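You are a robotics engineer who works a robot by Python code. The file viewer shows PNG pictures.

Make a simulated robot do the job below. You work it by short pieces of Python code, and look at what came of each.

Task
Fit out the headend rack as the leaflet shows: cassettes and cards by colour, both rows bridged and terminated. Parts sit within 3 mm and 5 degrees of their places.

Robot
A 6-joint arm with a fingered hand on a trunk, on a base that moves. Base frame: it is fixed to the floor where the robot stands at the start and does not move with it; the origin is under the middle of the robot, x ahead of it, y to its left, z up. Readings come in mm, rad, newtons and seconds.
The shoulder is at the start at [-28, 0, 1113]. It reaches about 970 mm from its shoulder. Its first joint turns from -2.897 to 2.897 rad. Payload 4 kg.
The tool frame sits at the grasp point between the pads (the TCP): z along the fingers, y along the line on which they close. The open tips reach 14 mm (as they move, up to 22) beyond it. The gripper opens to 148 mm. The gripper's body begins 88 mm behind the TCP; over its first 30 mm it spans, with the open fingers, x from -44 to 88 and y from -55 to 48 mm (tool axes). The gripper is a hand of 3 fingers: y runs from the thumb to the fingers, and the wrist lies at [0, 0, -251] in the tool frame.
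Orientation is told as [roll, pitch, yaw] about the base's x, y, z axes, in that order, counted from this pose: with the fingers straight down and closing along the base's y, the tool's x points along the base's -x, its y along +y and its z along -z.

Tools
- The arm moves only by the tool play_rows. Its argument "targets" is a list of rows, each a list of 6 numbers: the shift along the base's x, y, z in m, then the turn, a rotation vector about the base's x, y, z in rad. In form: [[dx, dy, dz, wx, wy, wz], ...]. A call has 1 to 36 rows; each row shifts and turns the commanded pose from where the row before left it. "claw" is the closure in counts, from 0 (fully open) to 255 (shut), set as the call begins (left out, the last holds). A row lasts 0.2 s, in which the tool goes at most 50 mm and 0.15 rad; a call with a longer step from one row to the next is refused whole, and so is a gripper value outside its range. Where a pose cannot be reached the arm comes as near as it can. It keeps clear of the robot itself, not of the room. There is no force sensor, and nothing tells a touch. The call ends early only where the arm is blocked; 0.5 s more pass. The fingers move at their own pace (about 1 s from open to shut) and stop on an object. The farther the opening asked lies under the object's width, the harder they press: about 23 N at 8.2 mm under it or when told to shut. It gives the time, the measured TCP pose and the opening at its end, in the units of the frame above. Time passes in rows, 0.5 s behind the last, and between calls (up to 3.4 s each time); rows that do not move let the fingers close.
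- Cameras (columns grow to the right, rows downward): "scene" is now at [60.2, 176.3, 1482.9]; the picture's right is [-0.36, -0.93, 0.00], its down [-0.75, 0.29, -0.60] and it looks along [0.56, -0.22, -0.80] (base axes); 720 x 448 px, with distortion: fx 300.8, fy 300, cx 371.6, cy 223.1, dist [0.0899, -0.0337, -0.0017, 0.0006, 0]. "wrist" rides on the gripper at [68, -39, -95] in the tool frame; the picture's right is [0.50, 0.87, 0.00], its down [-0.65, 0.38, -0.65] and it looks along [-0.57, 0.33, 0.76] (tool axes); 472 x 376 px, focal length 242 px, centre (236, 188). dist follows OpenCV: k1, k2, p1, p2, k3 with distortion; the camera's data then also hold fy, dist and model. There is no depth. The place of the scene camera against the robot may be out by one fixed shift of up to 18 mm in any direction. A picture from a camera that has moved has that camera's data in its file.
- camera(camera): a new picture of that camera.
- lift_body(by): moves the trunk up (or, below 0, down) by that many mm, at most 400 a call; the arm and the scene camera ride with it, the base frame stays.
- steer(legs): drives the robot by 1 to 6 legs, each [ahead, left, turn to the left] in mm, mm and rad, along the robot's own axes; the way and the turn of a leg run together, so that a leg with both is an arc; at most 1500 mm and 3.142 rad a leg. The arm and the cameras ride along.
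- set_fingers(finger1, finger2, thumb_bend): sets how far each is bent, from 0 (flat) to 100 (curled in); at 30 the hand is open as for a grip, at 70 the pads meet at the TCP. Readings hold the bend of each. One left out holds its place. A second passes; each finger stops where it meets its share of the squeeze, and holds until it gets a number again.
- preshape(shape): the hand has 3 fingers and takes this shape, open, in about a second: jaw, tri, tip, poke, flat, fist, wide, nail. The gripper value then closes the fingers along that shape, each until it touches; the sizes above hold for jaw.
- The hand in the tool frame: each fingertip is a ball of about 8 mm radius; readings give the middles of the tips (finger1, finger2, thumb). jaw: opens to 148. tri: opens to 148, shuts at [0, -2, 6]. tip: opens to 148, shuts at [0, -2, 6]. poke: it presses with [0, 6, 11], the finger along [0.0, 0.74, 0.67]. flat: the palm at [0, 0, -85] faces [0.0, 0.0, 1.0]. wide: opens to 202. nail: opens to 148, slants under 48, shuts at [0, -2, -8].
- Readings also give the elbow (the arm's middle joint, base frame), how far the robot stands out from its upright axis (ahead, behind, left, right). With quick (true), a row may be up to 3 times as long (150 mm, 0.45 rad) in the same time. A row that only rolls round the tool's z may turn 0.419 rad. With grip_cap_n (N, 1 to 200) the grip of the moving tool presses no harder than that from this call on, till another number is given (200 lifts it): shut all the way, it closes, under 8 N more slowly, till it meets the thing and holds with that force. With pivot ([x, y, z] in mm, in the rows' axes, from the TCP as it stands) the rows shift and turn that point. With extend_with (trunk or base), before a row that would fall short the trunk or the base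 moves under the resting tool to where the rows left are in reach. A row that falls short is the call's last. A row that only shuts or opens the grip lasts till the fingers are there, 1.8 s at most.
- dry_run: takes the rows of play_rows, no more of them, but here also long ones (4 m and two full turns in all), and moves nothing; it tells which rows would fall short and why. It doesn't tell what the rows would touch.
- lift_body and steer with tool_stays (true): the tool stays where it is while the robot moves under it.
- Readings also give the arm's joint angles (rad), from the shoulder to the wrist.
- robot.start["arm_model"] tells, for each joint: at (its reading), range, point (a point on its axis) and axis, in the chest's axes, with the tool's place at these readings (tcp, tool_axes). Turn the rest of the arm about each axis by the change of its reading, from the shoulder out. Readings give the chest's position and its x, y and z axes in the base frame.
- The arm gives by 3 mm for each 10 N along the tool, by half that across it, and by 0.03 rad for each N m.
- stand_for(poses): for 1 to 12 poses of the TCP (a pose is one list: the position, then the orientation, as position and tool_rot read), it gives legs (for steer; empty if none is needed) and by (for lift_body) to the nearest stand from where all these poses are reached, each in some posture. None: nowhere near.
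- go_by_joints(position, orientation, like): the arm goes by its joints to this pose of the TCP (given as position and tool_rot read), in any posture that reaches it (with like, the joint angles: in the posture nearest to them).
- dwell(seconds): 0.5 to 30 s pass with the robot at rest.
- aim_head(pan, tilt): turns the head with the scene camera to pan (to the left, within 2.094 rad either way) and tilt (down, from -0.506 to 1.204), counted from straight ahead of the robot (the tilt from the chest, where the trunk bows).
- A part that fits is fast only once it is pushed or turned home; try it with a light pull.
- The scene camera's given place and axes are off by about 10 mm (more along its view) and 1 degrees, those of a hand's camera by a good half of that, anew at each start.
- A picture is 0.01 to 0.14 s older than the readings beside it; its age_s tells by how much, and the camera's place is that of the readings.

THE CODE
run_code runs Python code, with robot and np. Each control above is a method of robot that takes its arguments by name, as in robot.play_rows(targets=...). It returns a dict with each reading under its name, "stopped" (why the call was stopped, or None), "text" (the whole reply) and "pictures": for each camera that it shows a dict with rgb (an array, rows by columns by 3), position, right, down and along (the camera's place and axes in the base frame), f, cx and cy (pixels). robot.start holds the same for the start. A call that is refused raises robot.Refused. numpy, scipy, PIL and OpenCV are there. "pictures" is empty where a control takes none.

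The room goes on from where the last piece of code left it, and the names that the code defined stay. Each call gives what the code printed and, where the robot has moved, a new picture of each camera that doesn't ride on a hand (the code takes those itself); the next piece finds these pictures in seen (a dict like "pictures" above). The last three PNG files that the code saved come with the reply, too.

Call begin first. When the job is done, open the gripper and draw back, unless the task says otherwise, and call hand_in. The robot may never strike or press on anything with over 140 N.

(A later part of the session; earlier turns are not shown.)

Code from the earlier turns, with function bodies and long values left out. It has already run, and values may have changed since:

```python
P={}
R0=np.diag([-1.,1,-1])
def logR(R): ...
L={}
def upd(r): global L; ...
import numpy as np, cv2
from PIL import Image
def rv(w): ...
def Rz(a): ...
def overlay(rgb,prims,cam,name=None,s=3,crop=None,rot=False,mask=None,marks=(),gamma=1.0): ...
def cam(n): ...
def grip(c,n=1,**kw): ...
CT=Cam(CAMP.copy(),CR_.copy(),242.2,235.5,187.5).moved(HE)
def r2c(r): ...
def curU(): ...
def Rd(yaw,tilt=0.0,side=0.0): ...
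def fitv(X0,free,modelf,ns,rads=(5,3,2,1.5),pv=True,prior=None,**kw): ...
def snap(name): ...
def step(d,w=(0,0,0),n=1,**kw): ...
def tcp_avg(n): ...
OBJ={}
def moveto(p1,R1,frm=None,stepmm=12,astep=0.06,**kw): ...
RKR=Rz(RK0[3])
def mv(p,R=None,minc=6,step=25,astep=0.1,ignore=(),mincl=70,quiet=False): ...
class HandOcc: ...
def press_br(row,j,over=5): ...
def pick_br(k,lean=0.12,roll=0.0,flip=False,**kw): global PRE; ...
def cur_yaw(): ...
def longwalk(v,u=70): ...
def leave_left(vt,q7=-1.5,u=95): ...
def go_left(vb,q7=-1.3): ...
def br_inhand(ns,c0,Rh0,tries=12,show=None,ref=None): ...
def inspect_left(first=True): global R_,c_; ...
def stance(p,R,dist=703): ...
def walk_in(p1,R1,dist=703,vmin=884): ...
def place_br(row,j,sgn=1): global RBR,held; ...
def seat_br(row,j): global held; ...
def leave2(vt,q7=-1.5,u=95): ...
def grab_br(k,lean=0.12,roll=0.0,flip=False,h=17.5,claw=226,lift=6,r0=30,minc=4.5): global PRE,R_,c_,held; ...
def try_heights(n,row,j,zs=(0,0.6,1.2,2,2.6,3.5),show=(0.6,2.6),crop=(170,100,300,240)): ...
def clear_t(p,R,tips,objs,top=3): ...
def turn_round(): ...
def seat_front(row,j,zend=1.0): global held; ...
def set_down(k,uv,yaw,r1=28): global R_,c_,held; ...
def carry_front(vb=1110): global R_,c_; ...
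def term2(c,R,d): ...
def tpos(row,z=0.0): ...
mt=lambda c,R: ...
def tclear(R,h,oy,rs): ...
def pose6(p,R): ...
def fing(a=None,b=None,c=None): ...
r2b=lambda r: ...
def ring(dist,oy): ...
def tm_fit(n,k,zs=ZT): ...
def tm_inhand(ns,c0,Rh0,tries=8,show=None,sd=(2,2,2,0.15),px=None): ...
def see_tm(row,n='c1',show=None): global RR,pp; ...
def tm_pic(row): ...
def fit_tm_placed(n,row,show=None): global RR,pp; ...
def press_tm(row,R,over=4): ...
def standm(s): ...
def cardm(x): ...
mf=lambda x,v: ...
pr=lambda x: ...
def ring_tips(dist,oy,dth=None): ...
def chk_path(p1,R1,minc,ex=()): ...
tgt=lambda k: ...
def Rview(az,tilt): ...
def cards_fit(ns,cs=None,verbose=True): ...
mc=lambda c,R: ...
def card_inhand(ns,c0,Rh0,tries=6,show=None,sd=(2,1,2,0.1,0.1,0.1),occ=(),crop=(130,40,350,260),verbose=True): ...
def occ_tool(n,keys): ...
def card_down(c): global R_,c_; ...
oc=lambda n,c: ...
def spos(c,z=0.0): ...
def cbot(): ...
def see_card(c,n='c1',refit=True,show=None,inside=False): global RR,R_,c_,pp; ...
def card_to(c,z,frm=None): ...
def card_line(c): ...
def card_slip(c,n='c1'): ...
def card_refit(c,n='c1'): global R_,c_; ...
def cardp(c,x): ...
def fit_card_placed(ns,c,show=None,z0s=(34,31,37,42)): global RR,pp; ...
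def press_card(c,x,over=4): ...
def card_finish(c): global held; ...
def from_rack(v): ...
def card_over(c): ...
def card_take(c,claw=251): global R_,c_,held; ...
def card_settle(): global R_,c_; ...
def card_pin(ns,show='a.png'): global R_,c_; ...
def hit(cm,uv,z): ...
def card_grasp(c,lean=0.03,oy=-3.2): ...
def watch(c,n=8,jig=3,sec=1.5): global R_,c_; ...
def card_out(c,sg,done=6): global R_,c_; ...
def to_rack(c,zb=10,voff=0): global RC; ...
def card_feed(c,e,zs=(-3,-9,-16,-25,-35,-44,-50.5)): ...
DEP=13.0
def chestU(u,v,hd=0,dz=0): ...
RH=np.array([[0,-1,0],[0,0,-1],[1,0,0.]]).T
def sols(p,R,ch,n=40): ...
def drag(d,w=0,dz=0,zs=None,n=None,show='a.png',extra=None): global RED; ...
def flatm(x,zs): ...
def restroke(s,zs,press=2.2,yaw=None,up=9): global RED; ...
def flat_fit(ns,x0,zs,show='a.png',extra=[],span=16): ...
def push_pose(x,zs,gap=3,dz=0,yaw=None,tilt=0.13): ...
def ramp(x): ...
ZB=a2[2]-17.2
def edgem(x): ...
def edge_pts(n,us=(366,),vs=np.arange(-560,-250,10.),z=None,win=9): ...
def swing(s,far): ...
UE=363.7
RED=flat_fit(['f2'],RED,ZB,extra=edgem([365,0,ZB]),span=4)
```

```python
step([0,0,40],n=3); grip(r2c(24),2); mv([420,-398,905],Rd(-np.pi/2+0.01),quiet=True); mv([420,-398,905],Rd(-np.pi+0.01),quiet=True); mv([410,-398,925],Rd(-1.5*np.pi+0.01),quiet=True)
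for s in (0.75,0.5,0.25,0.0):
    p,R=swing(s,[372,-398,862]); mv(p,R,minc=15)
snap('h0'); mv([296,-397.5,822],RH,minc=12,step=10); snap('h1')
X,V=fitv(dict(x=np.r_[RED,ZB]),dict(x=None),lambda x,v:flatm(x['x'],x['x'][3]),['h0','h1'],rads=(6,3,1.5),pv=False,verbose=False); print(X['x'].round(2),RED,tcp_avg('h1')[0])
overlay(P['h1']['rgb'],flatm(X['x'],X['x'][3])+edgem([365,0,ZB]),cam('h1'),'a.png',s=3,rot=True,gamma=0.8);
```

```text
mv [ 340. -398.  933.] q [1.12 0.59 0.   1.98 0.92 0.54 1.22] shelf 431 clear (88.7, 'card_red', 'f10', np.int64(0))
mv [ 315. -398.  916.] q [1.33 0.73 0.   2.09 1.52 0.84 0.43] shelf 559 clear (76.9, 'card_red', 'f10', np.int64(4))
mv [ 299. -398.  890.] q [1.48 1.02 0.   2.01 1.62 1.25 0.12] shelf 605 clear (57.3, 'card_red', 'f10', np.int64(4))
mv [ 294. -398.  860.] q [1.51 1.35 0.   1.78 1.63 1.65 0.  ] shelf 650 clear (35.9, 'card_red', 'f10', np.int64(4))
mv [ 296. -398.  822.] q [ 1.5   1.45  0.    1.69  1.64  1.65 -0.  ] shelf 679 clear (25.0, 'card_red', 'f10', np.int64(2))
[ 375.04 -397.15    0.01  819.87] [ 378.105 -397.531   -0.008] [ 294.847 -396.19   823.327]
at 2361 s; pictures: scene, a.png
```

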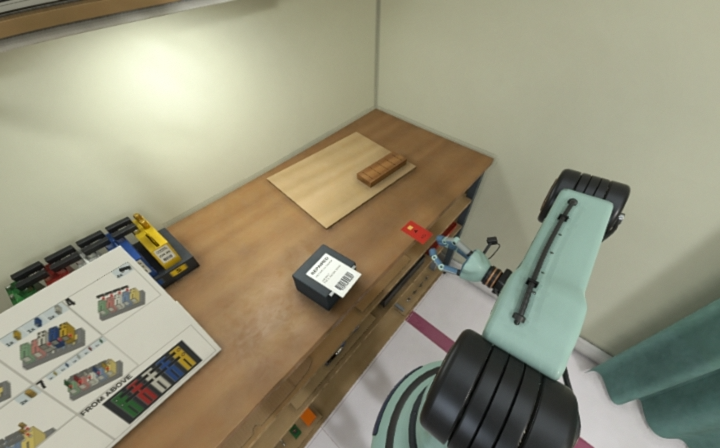

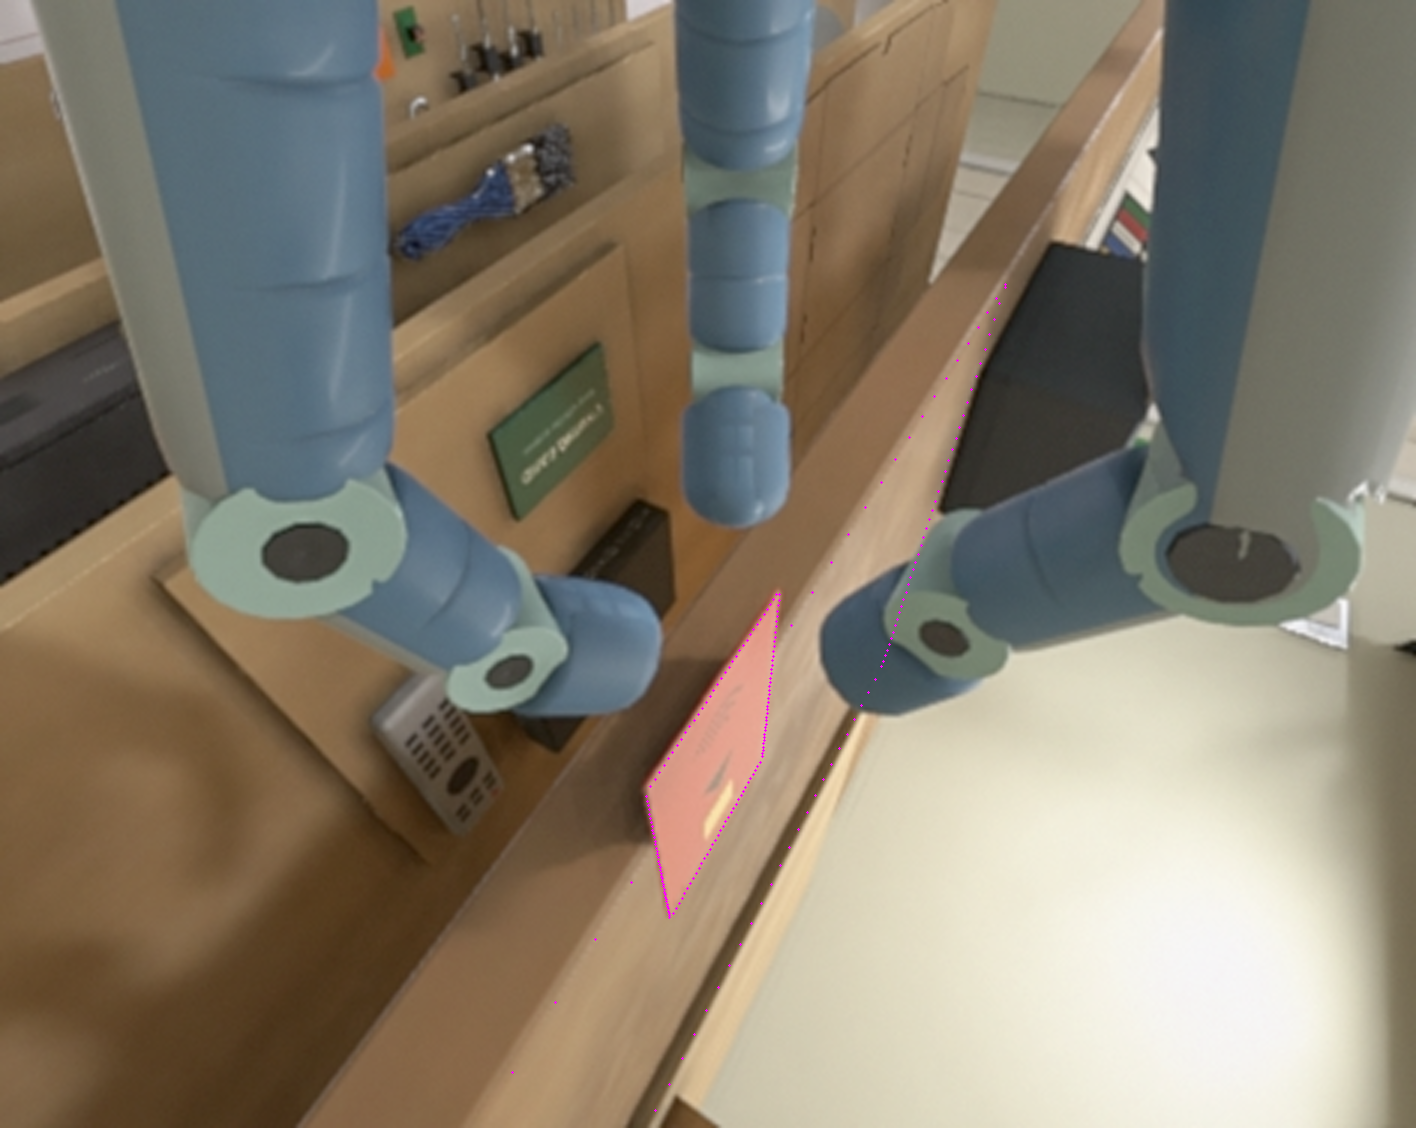

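```python
RP=Rz(RED[2])@RH; zc_=ZB+0.7
def Rcard_flat(x): # card frame: z toward the top (grip) end
    return Rz(x[2])@RH@R0.T@np.eye(3)
Rc=Rz(RED[2])@RH@R0.T; top=np.r_[RED[:2],zc_]+Rc@[0,0,42.7]; print(top,Rc.round(2))
pg=top+Rc@[0,0,-DEP]-RP@[0,-2.0,6]; print(pg)
moveto(pg+[-22,0,1.0],RP,tcp_avg('h1'),stepmm=6); snap('h2')
X,V=fitv(dict(x=np.r_[RED,ZB]),dict(x=None),lambda x,v:flatm(x['x'],x['x'][3]),['h2'],rads=(6,3,1.5),pv=False,verbose=False); print(X['x'].round(2),tcp_avg('h2')[0])
X,V=fitv(dict(x=np.r_[RED,ZB]),dict(x=None),lambda x,v:flatm(x['x'],x['x'][3]),['h0','h1','h2'],rads=(6,3,1.5),pv=False,verbose=False); print(X['x'].round(2))
X,V=fitv(dict(x=np.r_[RED,ZB]),dict(x=None),lambda x,v:flatm(x['x'],x['x'][3]),['f2','h0','h1','h2'],rads=(6,3,1.5),pv=False,verbose=False); print(X['x'].round(2))
overlay(P['h2']['rgb'],flatm(RED,ZB)+edgem([365,0,ZB]),cam('h2'),'a.png',s=5,rot=True,gamma=0.8,crop=(130,40,350,260));
```

```text
[ 335.406 -397.21   820.384] [[ 0.01  0.   -1.  ]
 [ 1.    0.    0.01]
 [ 0.   -1.    0.  ]]
[ 342.406 -397.263  818.384]
[ 373.88 -398.09    0.    820.01] [ 321.083 -398.989  819.46 ]
[ 375.08 -397.23    0.    819.74]
[ 377.25 -397.43   -0.    819.61]
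at 2362 s; pictures: scene, a.png
```

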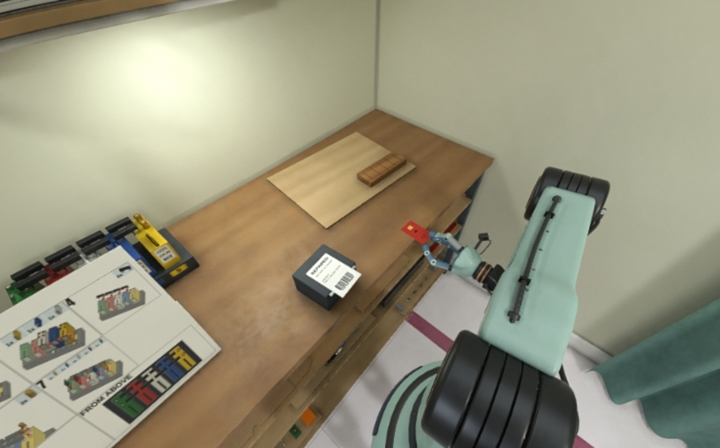

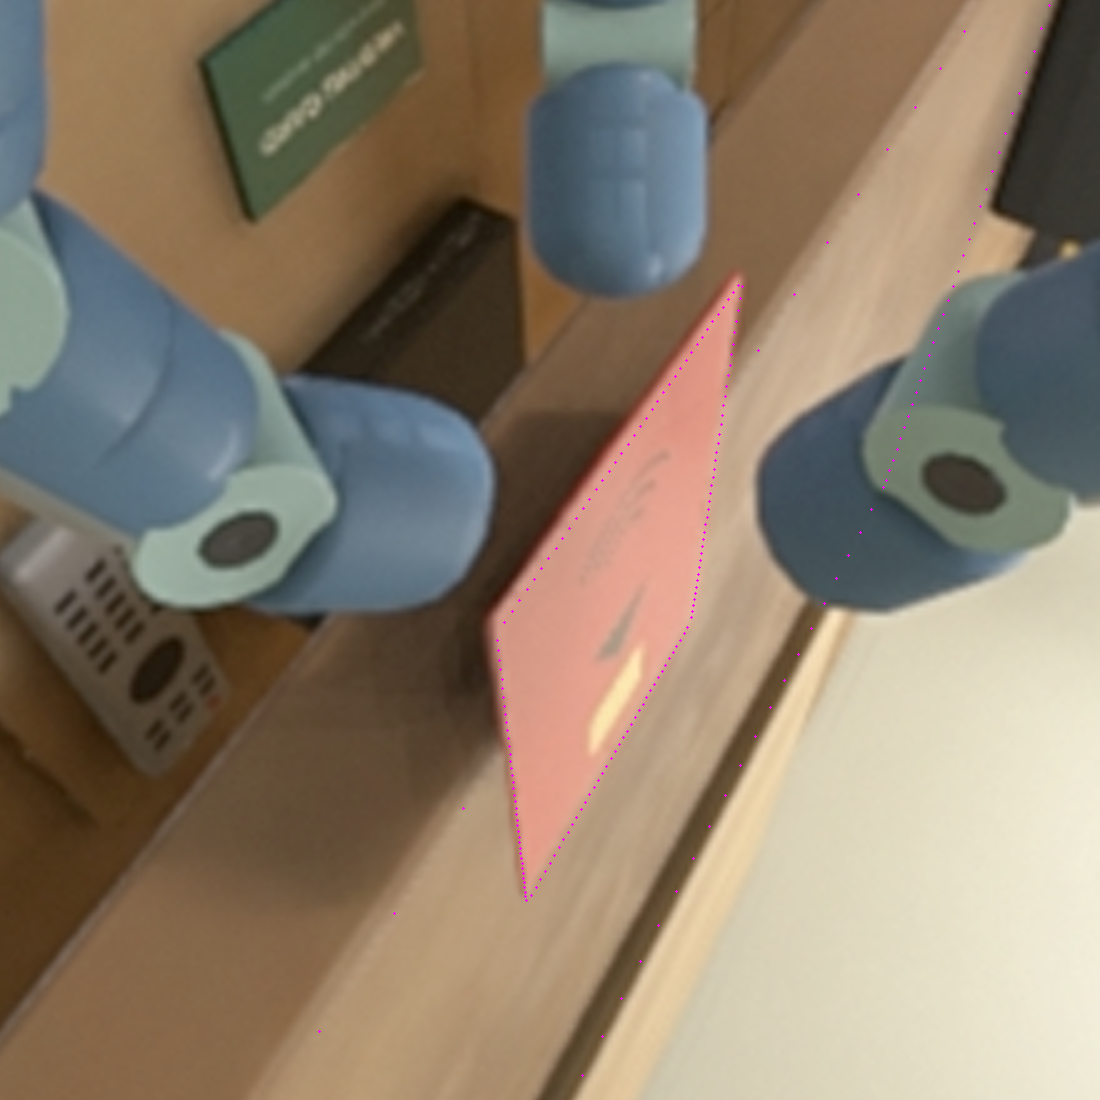

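```python
moveto(pg+[-8,0,0.6],RP,tcp_avg('h2'),stepmm=4); grip(r2c(17),2); snap('h2'); print(tcp_avg('h2')[0])
moveto(pg+[-0.5,0,0.6],RP,tcp_avg('h2'),stepmm=3); snap('c0'); p,R=tcp_avg('c0'); print(p,logR(R@RP.T))
cw,Rw=R.T@(top-p),R.T@Rc; print('expected grip pt',cw+Rw@[0,0,-DEP],logR(Rw@R0.T))
c_,R_,sc=card_inhand(['c0'],cw,Rw,show='a.png',sd=(1.0,1.0,1.0,0.01,0.02,0.01))
```

```text
[ 335.198 -397.016  819.259]
[ 340.93  -396.071  818.629] [-0.003 -0.004  0.001]
expected grip pt [ 1.19  -1.721  7.491] [-0.004  0.001  0.003]
  card inhand grip pt [-0.15 -1.31  6.55] bottom [-0.51 -1.57 78.95] [ 0.004 -0.005  0.009] score 0.69 n 171 [[14.8, 8.0, 6.1], [-14.0, 8.3, 5.7], [0.3, -16.4, 6.0]]
at 2366 s; pictures: scene, a.png
```

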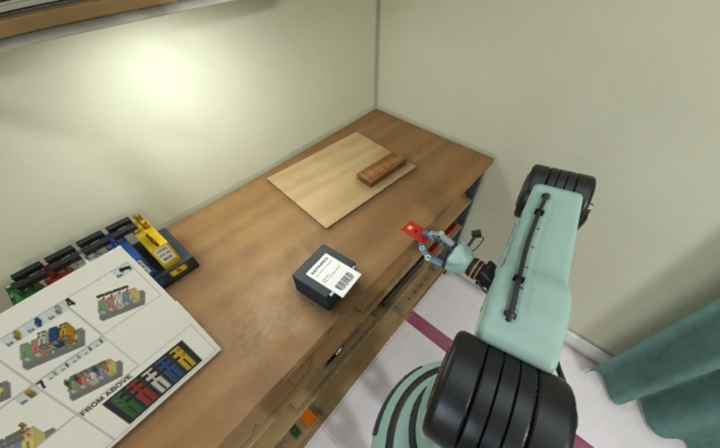

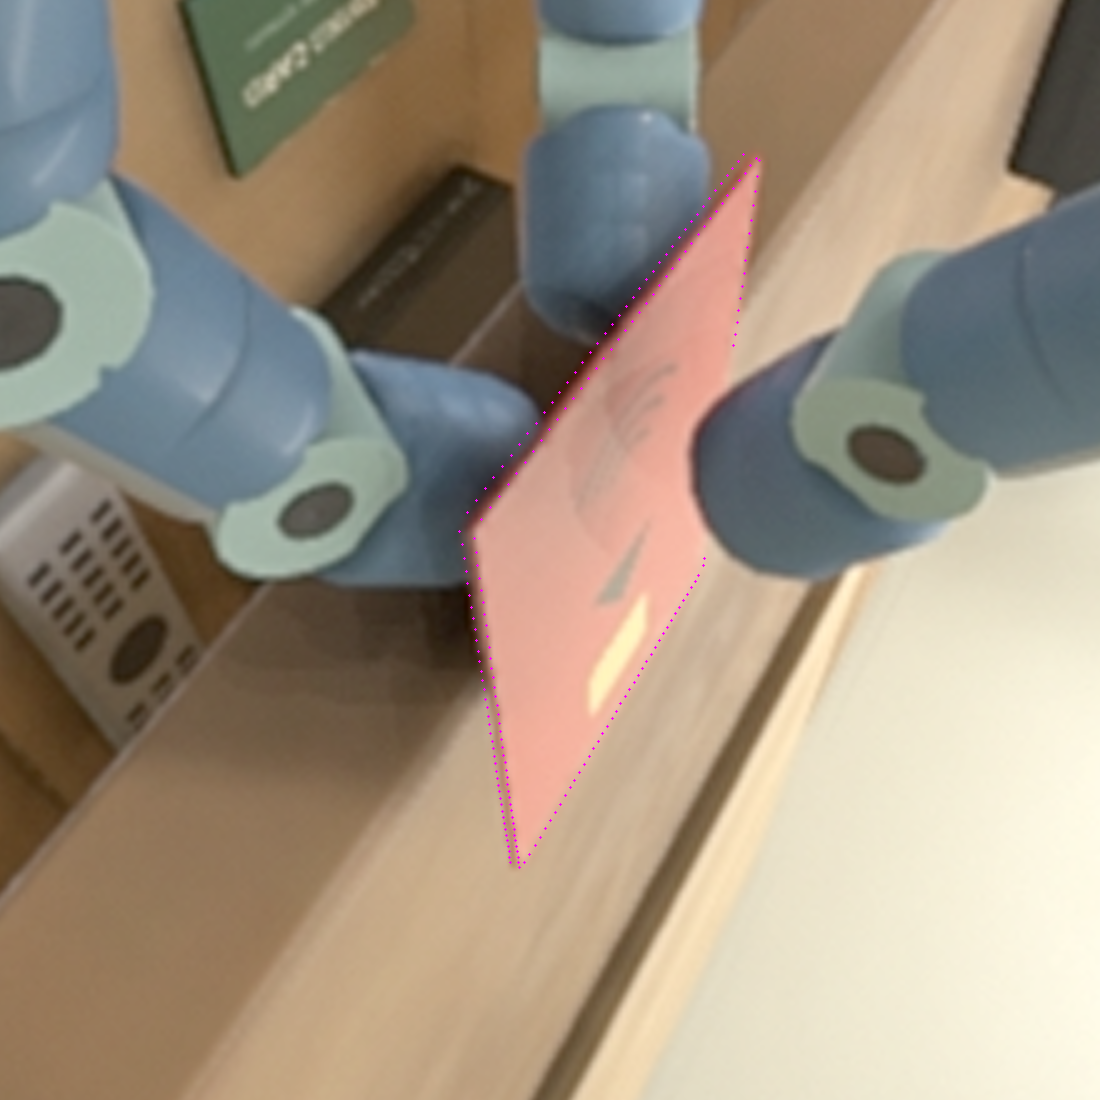

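```python
c='red'
RP2=Rc@rv([0,-0.035,0])@R0; w=logR(RP2@R.T); print(w)
step([1.0,-0.3,0],w,n=3); grip(r2c(13),2); snap('c0')
R_=rv([0.0,0.035,0.003])@R0; c_=np.array([-0.2,-1.4,5.8])-R_@[0,0,-DEP]
c_,R_,sc=card_inhand(['c0'],c_,R_,show='b.png',sd=(1.0,1.0,1.0,0.01,0.02,0.01))
if abs((c_+R_@[0,0,-DEP])[1]+1.3)<1.0:
    grip(255,8,grip_cap_n=14); held=('card_'+c,mc); snap('c1')
    c_,R_,sc=card_inhand(['c1'],c_,R_,sd=(1.5,1.5,1.5,0.05,0.03,0.05),show='a.png')
```

```text
[0.003 0.004 0.034]
  card inhand grip pt [-0.58 -2.93  6.33] bottom [ 0.89 -1.59 78.7 ] [-0.018  0.02   0.009] score 0.68 n 174 [[6.1, 3.5, 3.1], [-5.6, 3.3, 2.4], [-0.8, -10.0, 3.1]]
at 2368 s; pictures: scene, b.png
```

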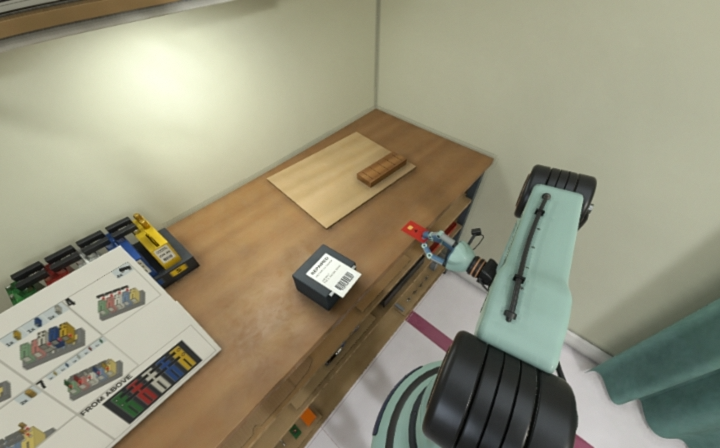

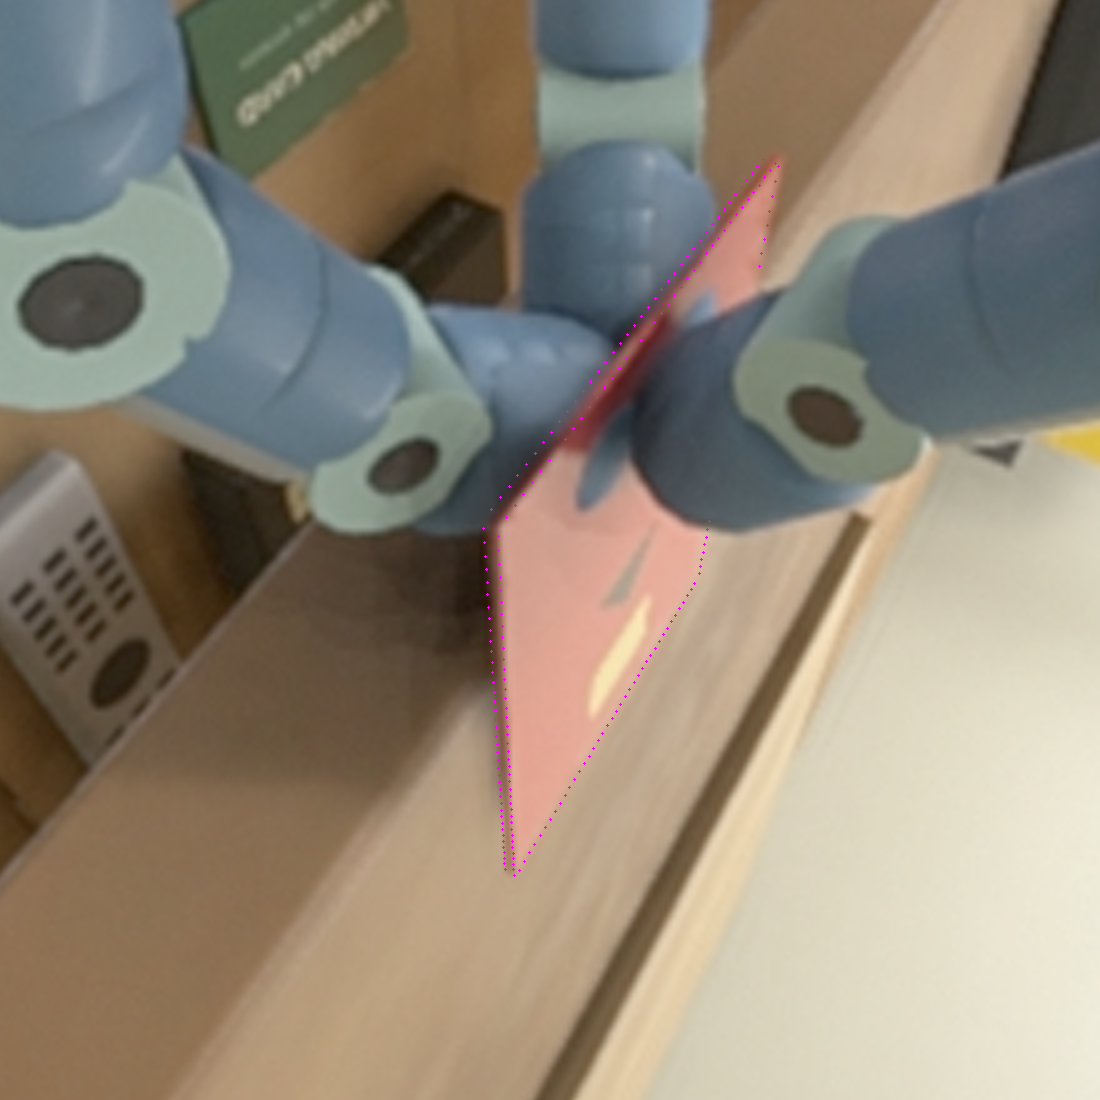

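```python
upd(robot.dwell(seconds=1.5)); snap('c0'); print(L['text'])
c_,R_,sc=card_inhand(['c0'],c_,R_,show='b.png',sd=(1.0,1.0,1.0,0.02,0.02,0.01))
```

```text
time_s: 2369.8
position: [379.9, -362.1, 819.3]
tool_rot: [-1.574, 0.001, 1.697]
width: 9.4
shape: jaw
bend: [68.0, 68.0, 67.0]
fingertips: [[10.8, 5.8, 6.2], [-11.1, 6.3, 5.3], [-0.3, -13.4, 5.9]]
joint angles: [1.395, 1.457, 0.0, 1.649, 1.723, 1.648, 0.031]
elbow: [143.4, -344.5, 1163.2]
trunk travel left (down, up): [-310.0, 7.0]
robot x, y, heading: [51.2, 23.4, 0.099]
stands out: [306.0, 260.0, 353.0, 510.0]
chest position: [13.6, 16.2, 1165.4]
chest axes: [[0.992, 0.097, -0.0805], [-0.0973, 0.9953, 0.0], [0.0801, 0.0078, 0.9968]]
head pan, tilt: [-0.848, 0.85]
  card inhand grip pt [-1.49 -2.82  6.28] bottom [ 0.88 -1.85 78.63] [-0.013  0.033 -0.002] score 0.67 n 173 [[10.8, 5.8, 6.2], [-11.1, 6.3, 5.3], [-0.3, -13.4, 5.9]]
at 2370 s; pictures: scene, b.png
```

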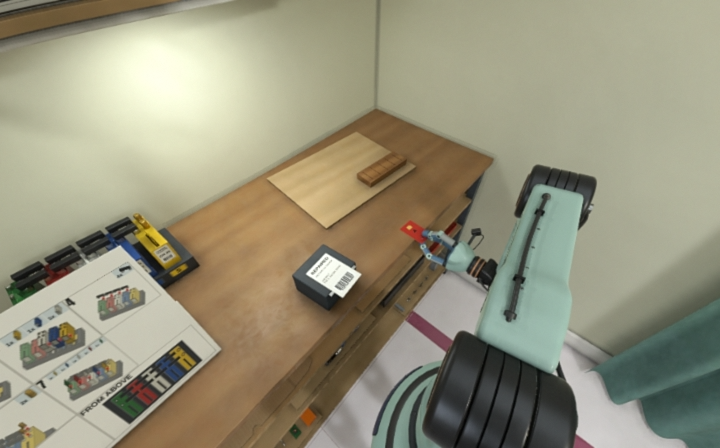

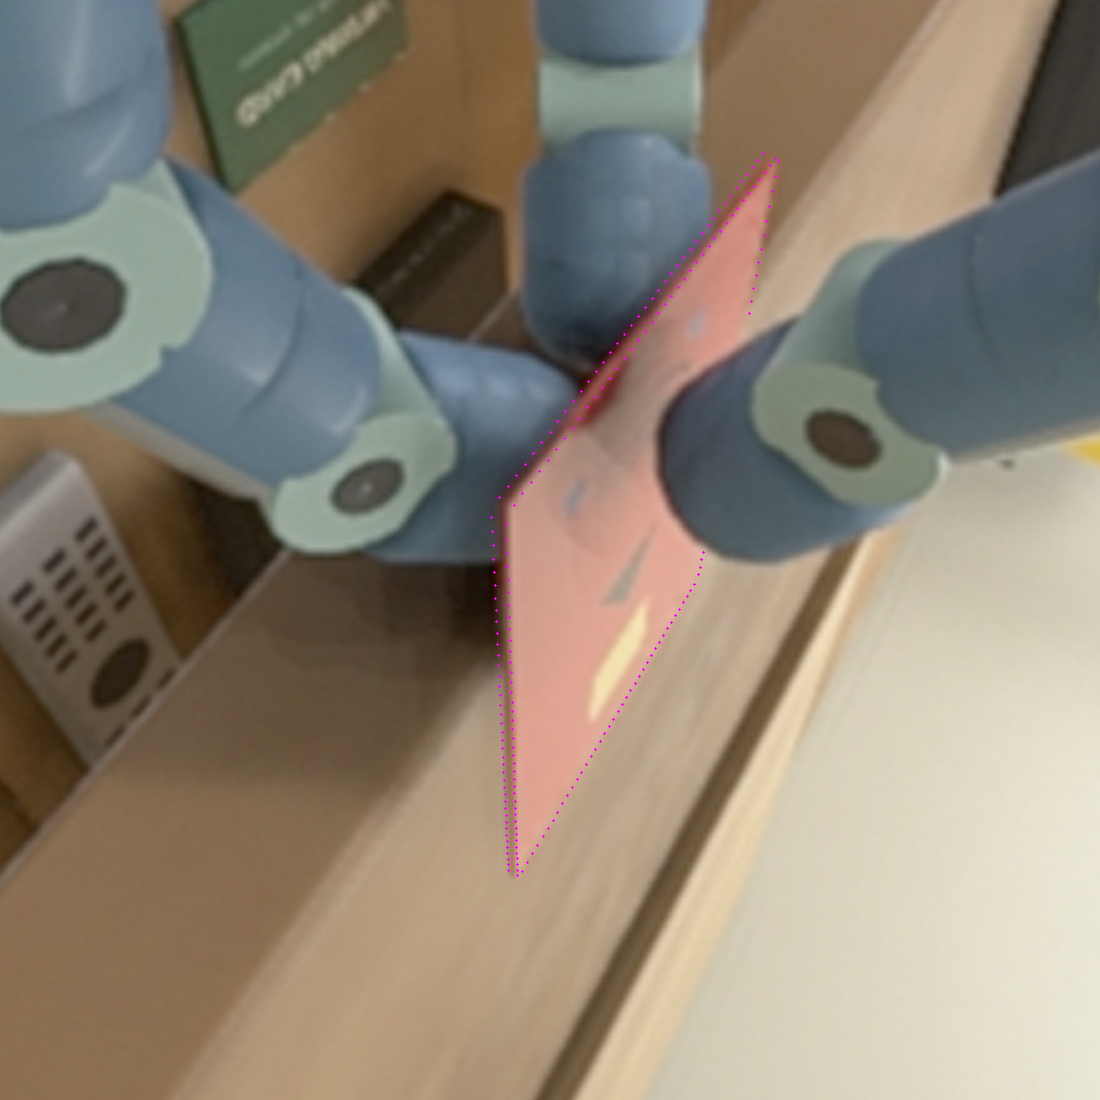

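```python
grip(255,8,grip_cap_n=14); held=('card_'+c,mc); upd(robot.dwell(seconds=1.5)); snap('c1')
c_,R_,sc=card_inhand(['c1'],c_+[0,1.2,0],R_,sd=(1.5,1.5,1.5,0.05,0.03,0.05),show='a.png')
g=c_+R_@[0,0,-DEP]
if sc>0.5 and g[2]<8.5:
    step([0.5,0,6],n=4)
    for i in range(3):
        upd(robot.dwell(seconds=1.5)); snap('c2'); c2_,R2_,sc=card_inhand(['c2'],c_,R_,sd=(1.5,1.5,2,0.15,0.04,0.05),show='b.png')
```

```text
card inhand grip pt [-0.56 -2.85  6.57] bottom [ 1.85 -2.25 78.93] [-0.008  0.033 -0.008] score 0.68 n 172 [[5.1, 4.0, 4.4], [-5.1, 3.8, 4.4], [0.0, -8.0, 5.2]]
  card inhand grip pt [-0.56 -2.81  6.69] bottom [ 1.58 -2.16 79.05] [-0.009  0.03  -0.008] score 0.66 n 167 [[5.1, 4.0, 4.4], [-5.1, 3.8, 4.4], [0.0, -8.0, 5.2]]
  card inhand grip pt [-0.61 -2.79  6.72] bottom [ 1.53 -2.15 79.08] [-0.009  0.03  -0.007] score 0.65 n 166 [[5.1, 4.0, 4.4], [-5.1, 3.8, 4.4], [0.0, -8.0, 5.2]]
  card inhand grip pt [-0.58 -2.8   6.73] bottom [ 1.57 -2.14 79.1 ] [-0.009  0.03  -0.008] score 0.66 n 168 [[5.1, 4.0, 4.4], [-5.1, 3.8, 4.4], [0.0, -8.0, 5.2]]
at 2379 s; pictures: scene, a.png, b.png
```

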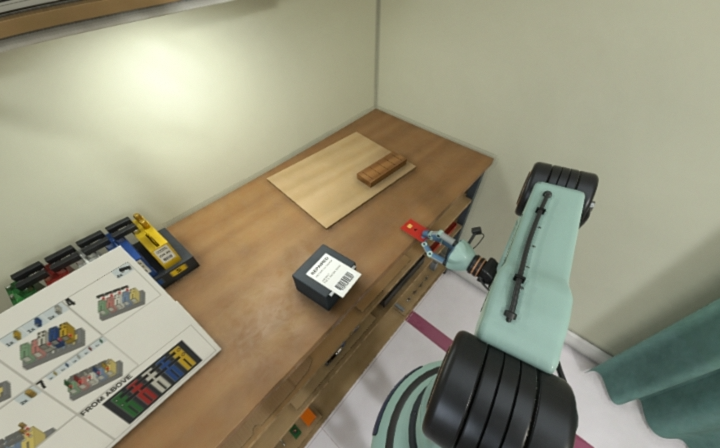

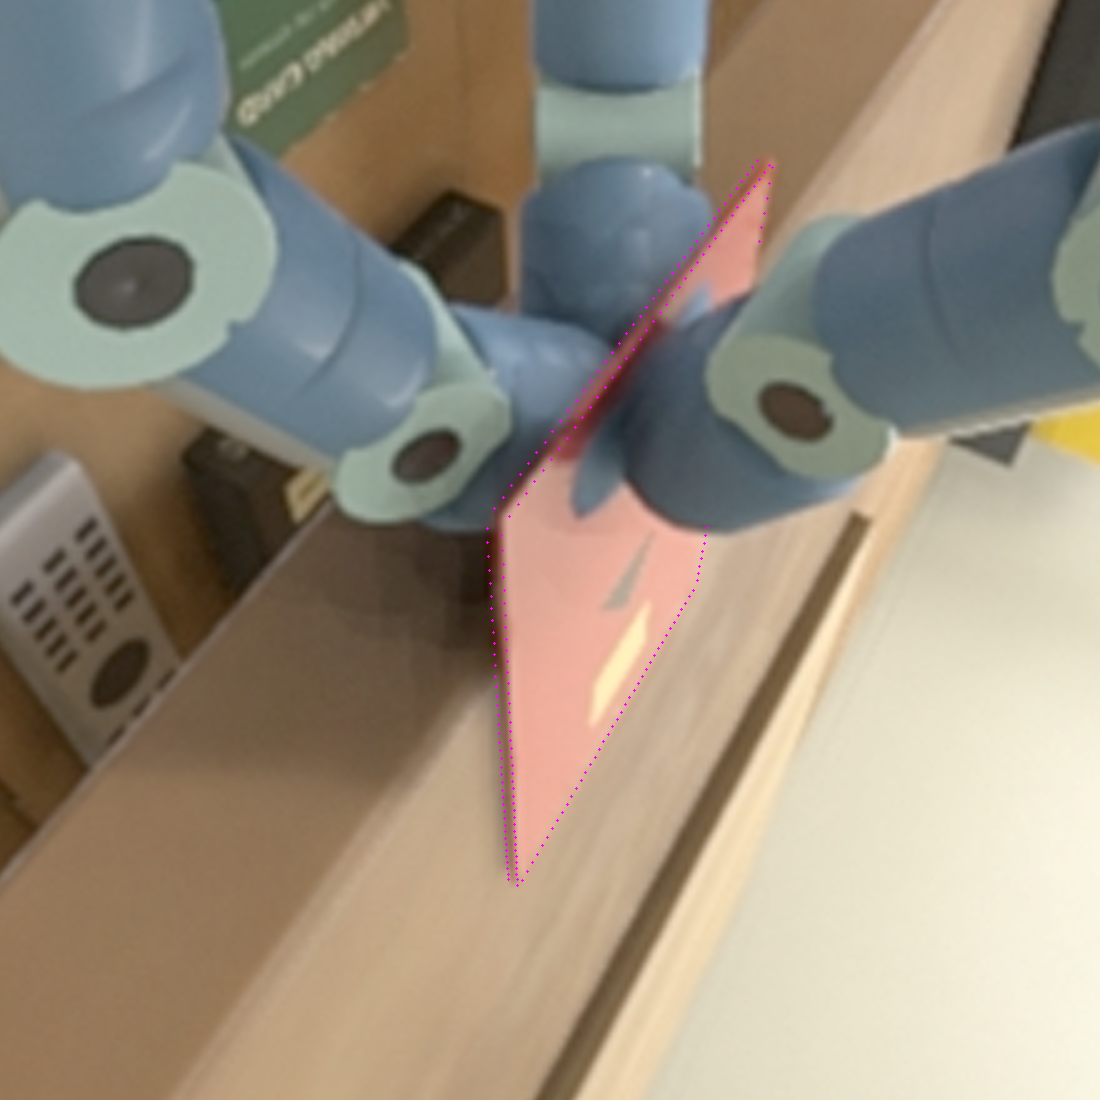

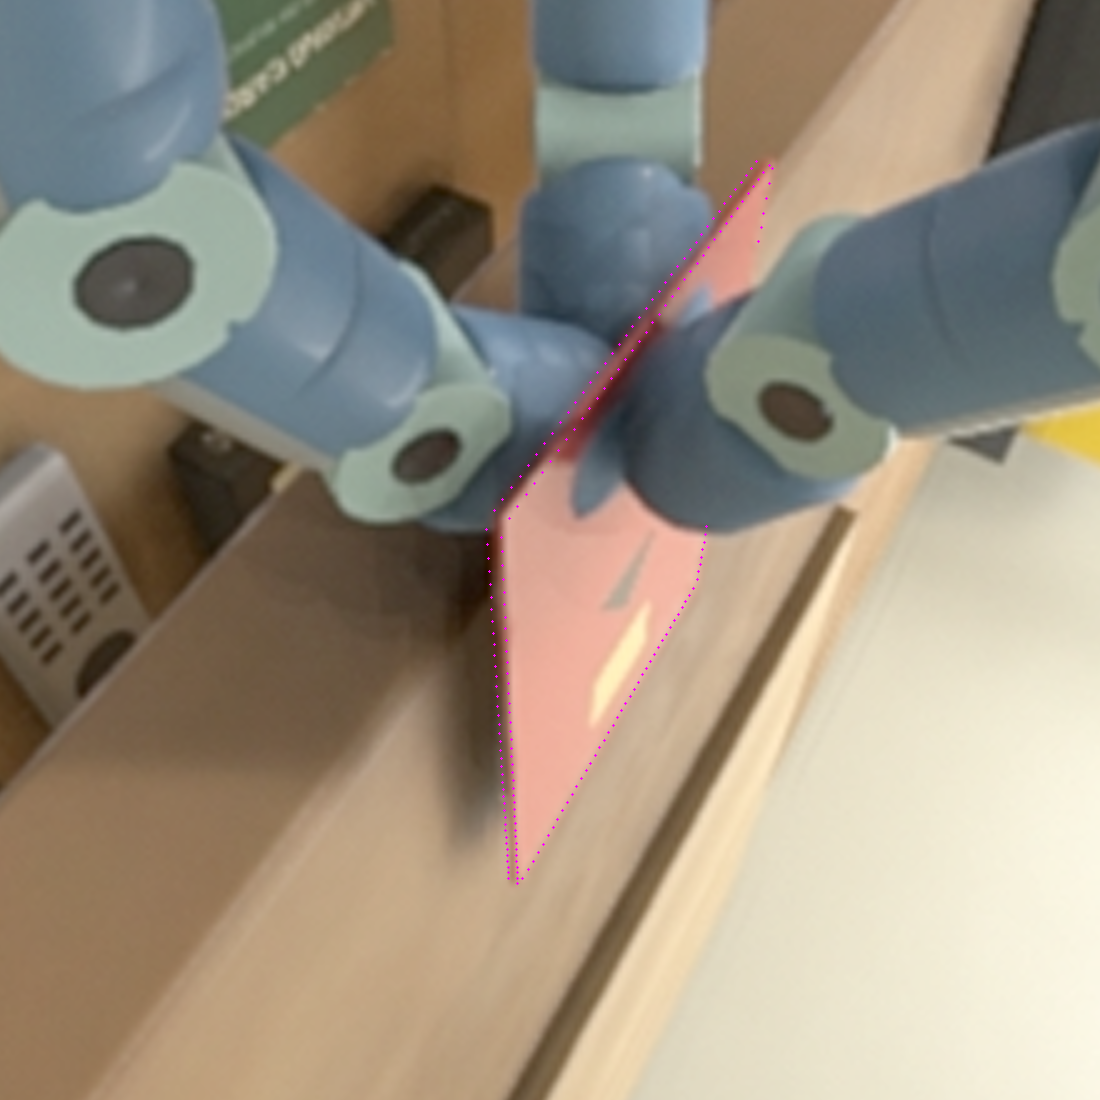

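```python
OBJ.pop('card_red',None); p,Rn=tcp_avg('c2'); far0=p+Rn@cbot(); print(far0)
for pit,fu,fz in ((0.15,421,831),(0.35,438,831),(0.7,462,831)):
    R=rv([0,pit,0])@Rn; mv(np.array([fu,far0[1],fz])-R@cbot(),R,minc=2.5,step=8,astep=0.05)
snap('c2'); c2_,R2_,sc=card_inhand(['c2'],c_,R_,sd=(1.5,1.5,2,0.15,0.04,0.05),show='b.png')
if sc>0.5 and (c2_+R2_@[0,0,-DEP])[2]<8:
    for pit,fu,fz in ((1.1,478,831),(np.pi/2,485,833)):
        R=rv([0,pit,0])@Rn; mv(np.array([fu,far0[1],fz])-R@cbot(),R,minc=2.5,step=8,astep=0.05)
    snap('c2'); c2_,R2_,sc=card_inhand(['c2'],c_,R_,sd=(1.5,1.5,2,0.15,0.04,0.05),show='a.png')
```

```text
[ 420.657 -397.561  826.719]
mv [ 343. -398.  840.] q [1.4  1.3  0.   1.79 1.71 1.5  0.05] shelf 631 clear (6.6, 'bench', 'held', np.int64(0))
mv [ 363. -398.  856.] q [1.34 1.13 0.   1.9  1.74 1.28 0.12] shelf 595 clear (10.4, 'bench', 'held', np.int64(3))
mv [ 400. -398.  880.] q [1.18 0.88 0.   1.96 1.7  0.88 0.4 ] shelf 545 clear (9.8, 'bench', 'held', np.int64(2))
  card inhand grip pt [-1.4  -2.34  8.61] bottom [ 0.6  -1.05 80.98] [-0.018  0.028 -0.002] score 0.65 n 169 [[5.1, 2.4, 5.0], [-5.1, 3.8, 4.4], [0.0, -8.0, 5.2]]
at 2383 s; pictures: scene, b.png
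```

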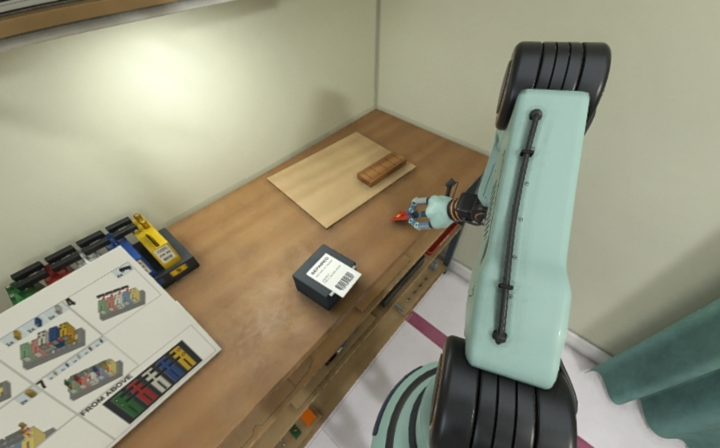

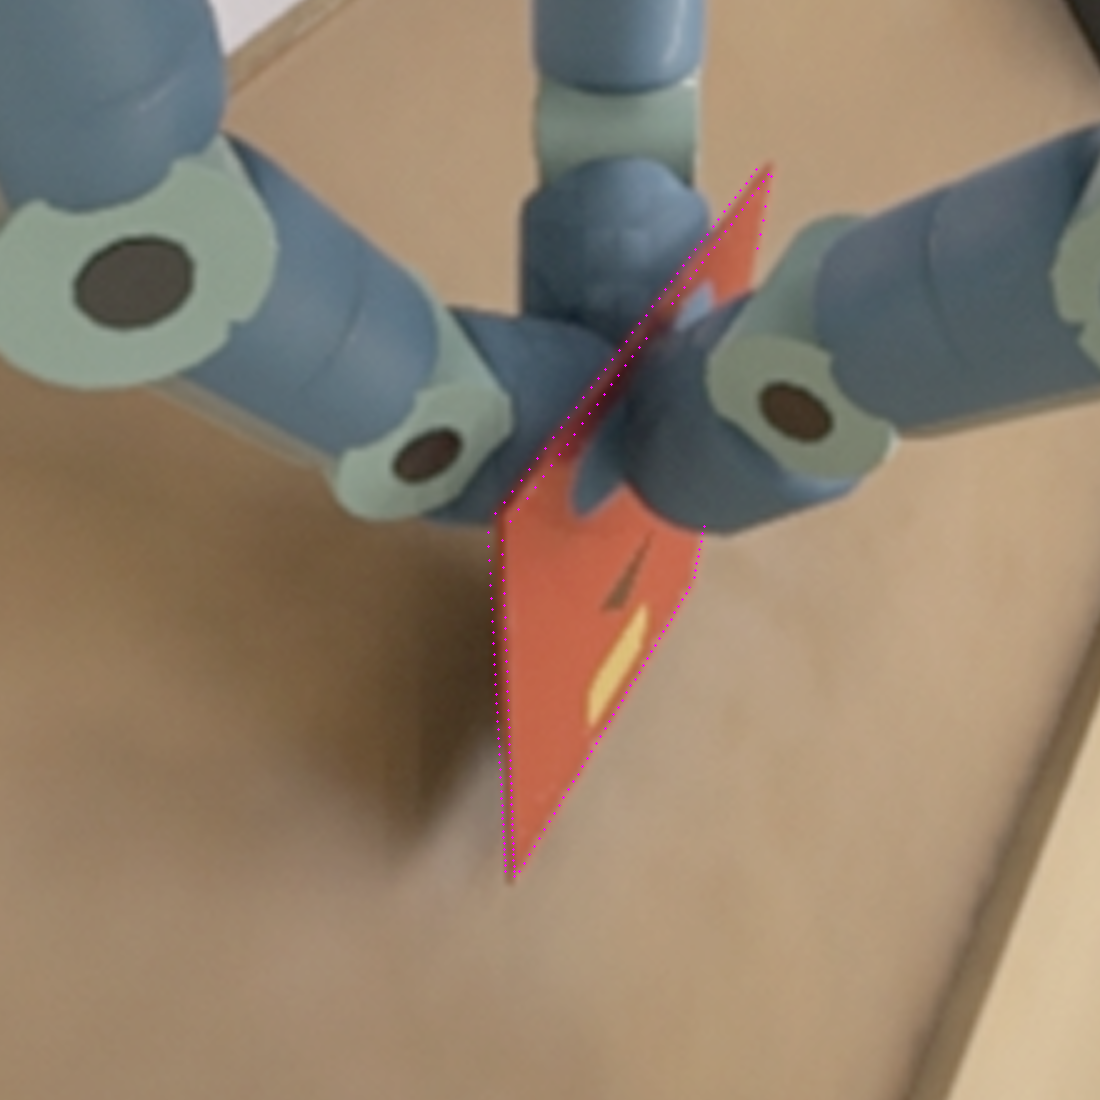

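```python
def corners(n):
    g=P[n]['rgb'].astype(float); m=(g[...,0]>1.55*g[...,1])&(g[...,0]>70); m[:, :150]=0; m[:,330:]=0
    return m
for pit,fu,fz in ((1.1,478,831),(np.pi/2,485,831)):
    R=rv([0,pit,0])@Rn; mv(np.array([fu,far0[1],fz])-R@cbot(),R,minc=2.5,step=8,astep=0.05)
ims=[]
for i in range(4):
    snap('w%d'%i); card_inhand(['w%d'%i],c_,R_,sd=(0.7,0.3,2,0.05,0.02,0.02),tries=3); ims.append(overlay(P['w%d'%i]['rgb'],mc(c_,R_),CT,None,mask=HandOcc(P['w%d'%i]['tips'],(2,)),rot=True,s=5,crop=(185,60,275,230),gamma=0.7))
    if i<3: step([0,0,3],n=1); step([0,0,-3],n=1); upd(robot.dwell(seconds=6))
Image.fromarray(np.hstack(ims)).save('a.png')
```

```text
mv [ 440. -398.  900.] q [0.98 0.75 0.   1.8  1.07 0.54 1.23] shelf 477 clear (9.4, 'bench', 'held', np.int64(3))
mv [ 483. -398.  910.] q [0.76 0.86 0.   1.37 0.1  0.87 2.31] shelf 343 clear (9.2, 'bench', 'held', np.int64(4))
  card inhand grip pt [-0.58 -2.75  7.5 ] bottom [ 0.66 -1.22 79.87] [-0.021  0.017 -0.001] score 0.65 n 192 [[5.1, 2.4, 5.0], [-5.5, 3.2, 5.5], [0.0, -8.0, 5.2]]
  card inhand grip pt [-1.36 -2.9   7.04] bottom [ 1.33 -1.32 79.38] [-0.022  0.037 -0.01 ] score 0.72 n 200 [[5.1, 2.4, 5.0], [-5.5, 3.2, 5.5], [0.0, -8.0, 5.2]]
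  card inhand grip pt [-1.33 -2.9   6.98] bottom [ 1.3  -1.33 79.32] [-0.022  0.036 -0.011] score 0.74 n 198 [[5.1, 2.4, 5.0], [-5.5, 3.2, 5.5], [0.0, -8.0, 5.2]]
  card inhand grip pt [-1.35 -2.9   7.04] bottom [ 1.33 -1.31 79.38] [-0.022  0.037 -0.01 ] score 0.73 n 201 [[5.1, 2.4, 5.0], [-5.5, 3.2, 5.5], [0.0, -8.0, 5.2]]
at 2409 s; pictures: scene, a.png
```

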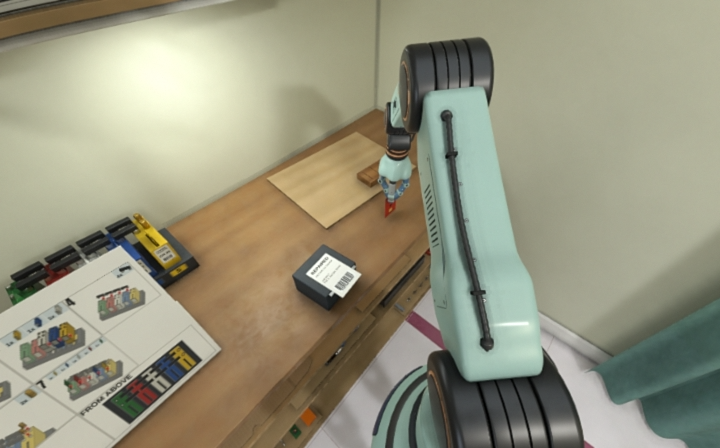

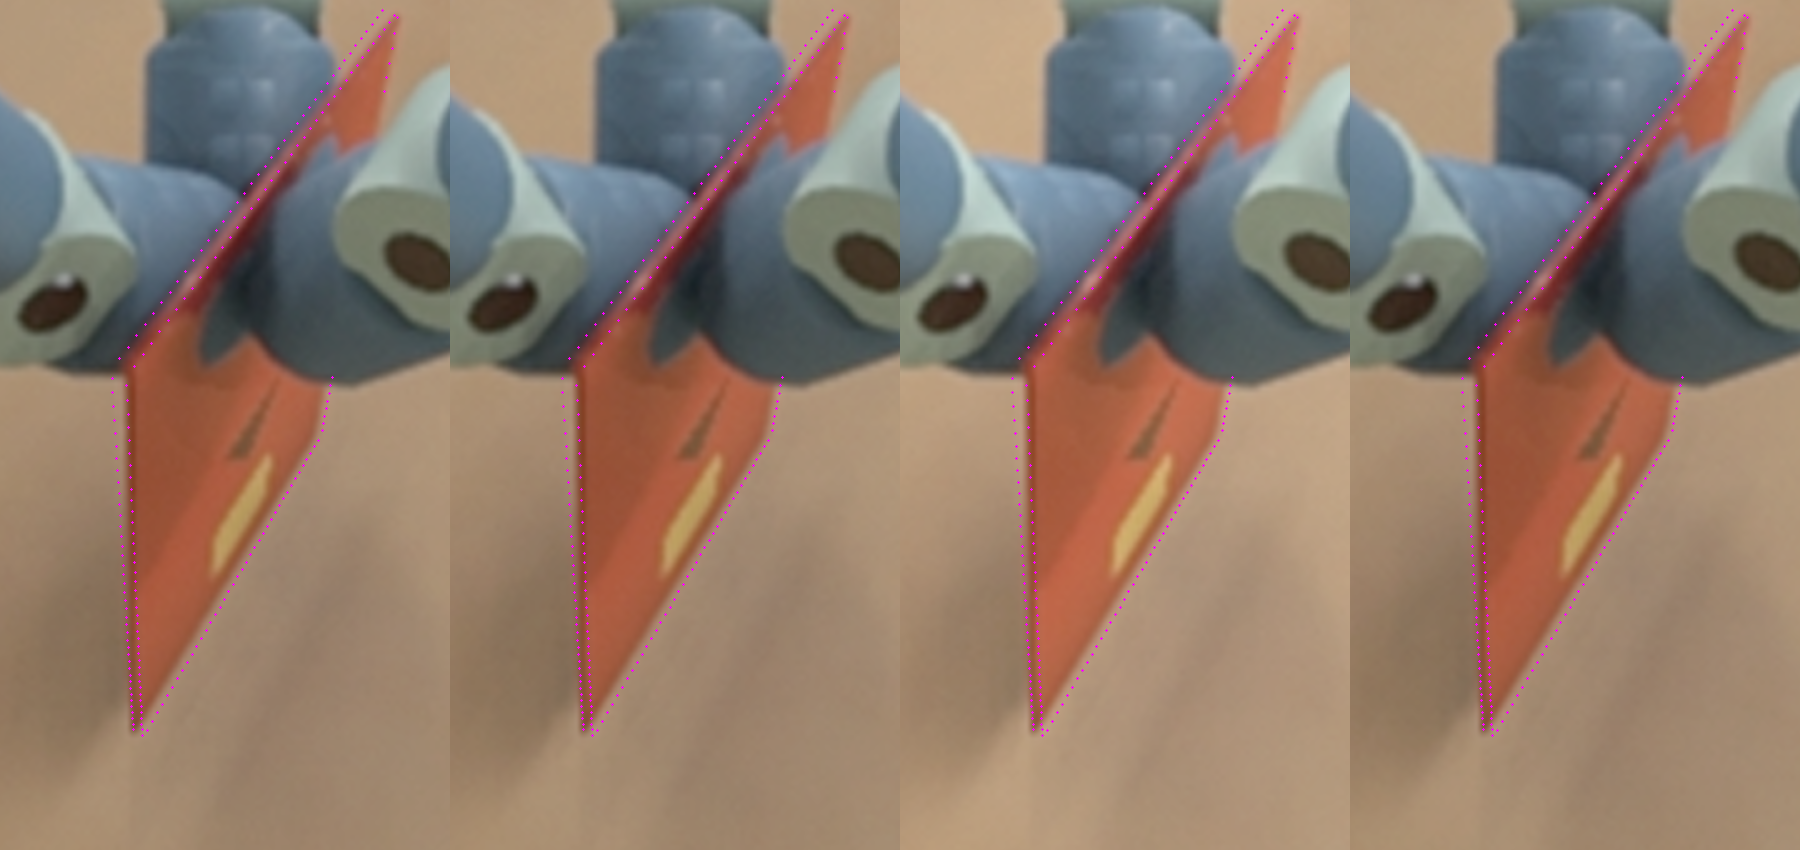

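```python
c_,R_,sc=card_inhand(['w1','w2','w3'],c_,R_,sd=(0.7,0.3,2,0.05,0.02,0.02),tries=4); cR=(c_.copy(),R_.copy())
p=curU()[0]
for y in (np.pi-0.02,1.5*np.pi-0.04,2*np.pi-0.3,2*np.pi):
    mv([500,-398,915],Rz(y)@R_.T,minc=5,astep=0.1)
RC=RKR@R_.T
mv([560,-340,945],RC,step=15); mv([630,-200,1033],RC,step=15); snap('c2'); card_inhand(['c2'],c_,R_,sd=(0.7,0.3,2,0.05,0.02,0.02),tries=3,show='a.png');
```

```text
card inhand grip pt [-1.97 -2.67  7.94] bottom [ 1.01 -1.14 80.27] [-0.021  0.041 -0.005] score 0.75 n 595 [[5.1, 2.4, 5.0], [-5.5, 3.2, 5.5], [0.0, -8.0, 5.2]]
mv [ 500 -398  915] q [0.73 0.9  0.   1.26 0.05 0.96 0.83] shelf 317 clear (9.6, 'bench', 'held', np.int64(0))
mv [ 500 -398  915] q [ 0.72  0.87  0.    1.34  0.01  0.87 -0.68] shelf 317 clear (13.6, 'bench', 'held', np.int64(0))
mv [ 500 -398  915] q [ 0.74  0.85  0.    1.38  0.07  0.81 -2.05] shelf 322 clear (15.1, 'bench', 'held', np.int64(16))
mv [ 500 -398  915] q [ 0.74  0.85  0.    1.38  0.09  0.81 -2.37] shelf 333 clear (15.0, 'bench', 'held', np.int64(0))
mv [ 560 -340  945] q [ 0.61  0.82  0.    1.32  0.07  0.89 -2.21] shelf 268 clear (19.1, 'bench', 'held', np.int64(0))
mv [ 630 -200 1033] q [ 0.35  0.69  0.    1.27  0.03  1.06 -1.93] shelf 160 clear (41.6, 'tray', 'held', np.int64(0))
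  card inhand grip pt [-2.   -2.71 11.09] bottom [ 1.15 -1.07 83.4 ] [-0.023  0.044  0.001] score 0.84 n 194 [[5.1, 2.4, 5.0], [-5.5, 3.2, 5.5], [0.0, -8.0, 5.2]]
at 2424 s; pictures: scene, a.png
```

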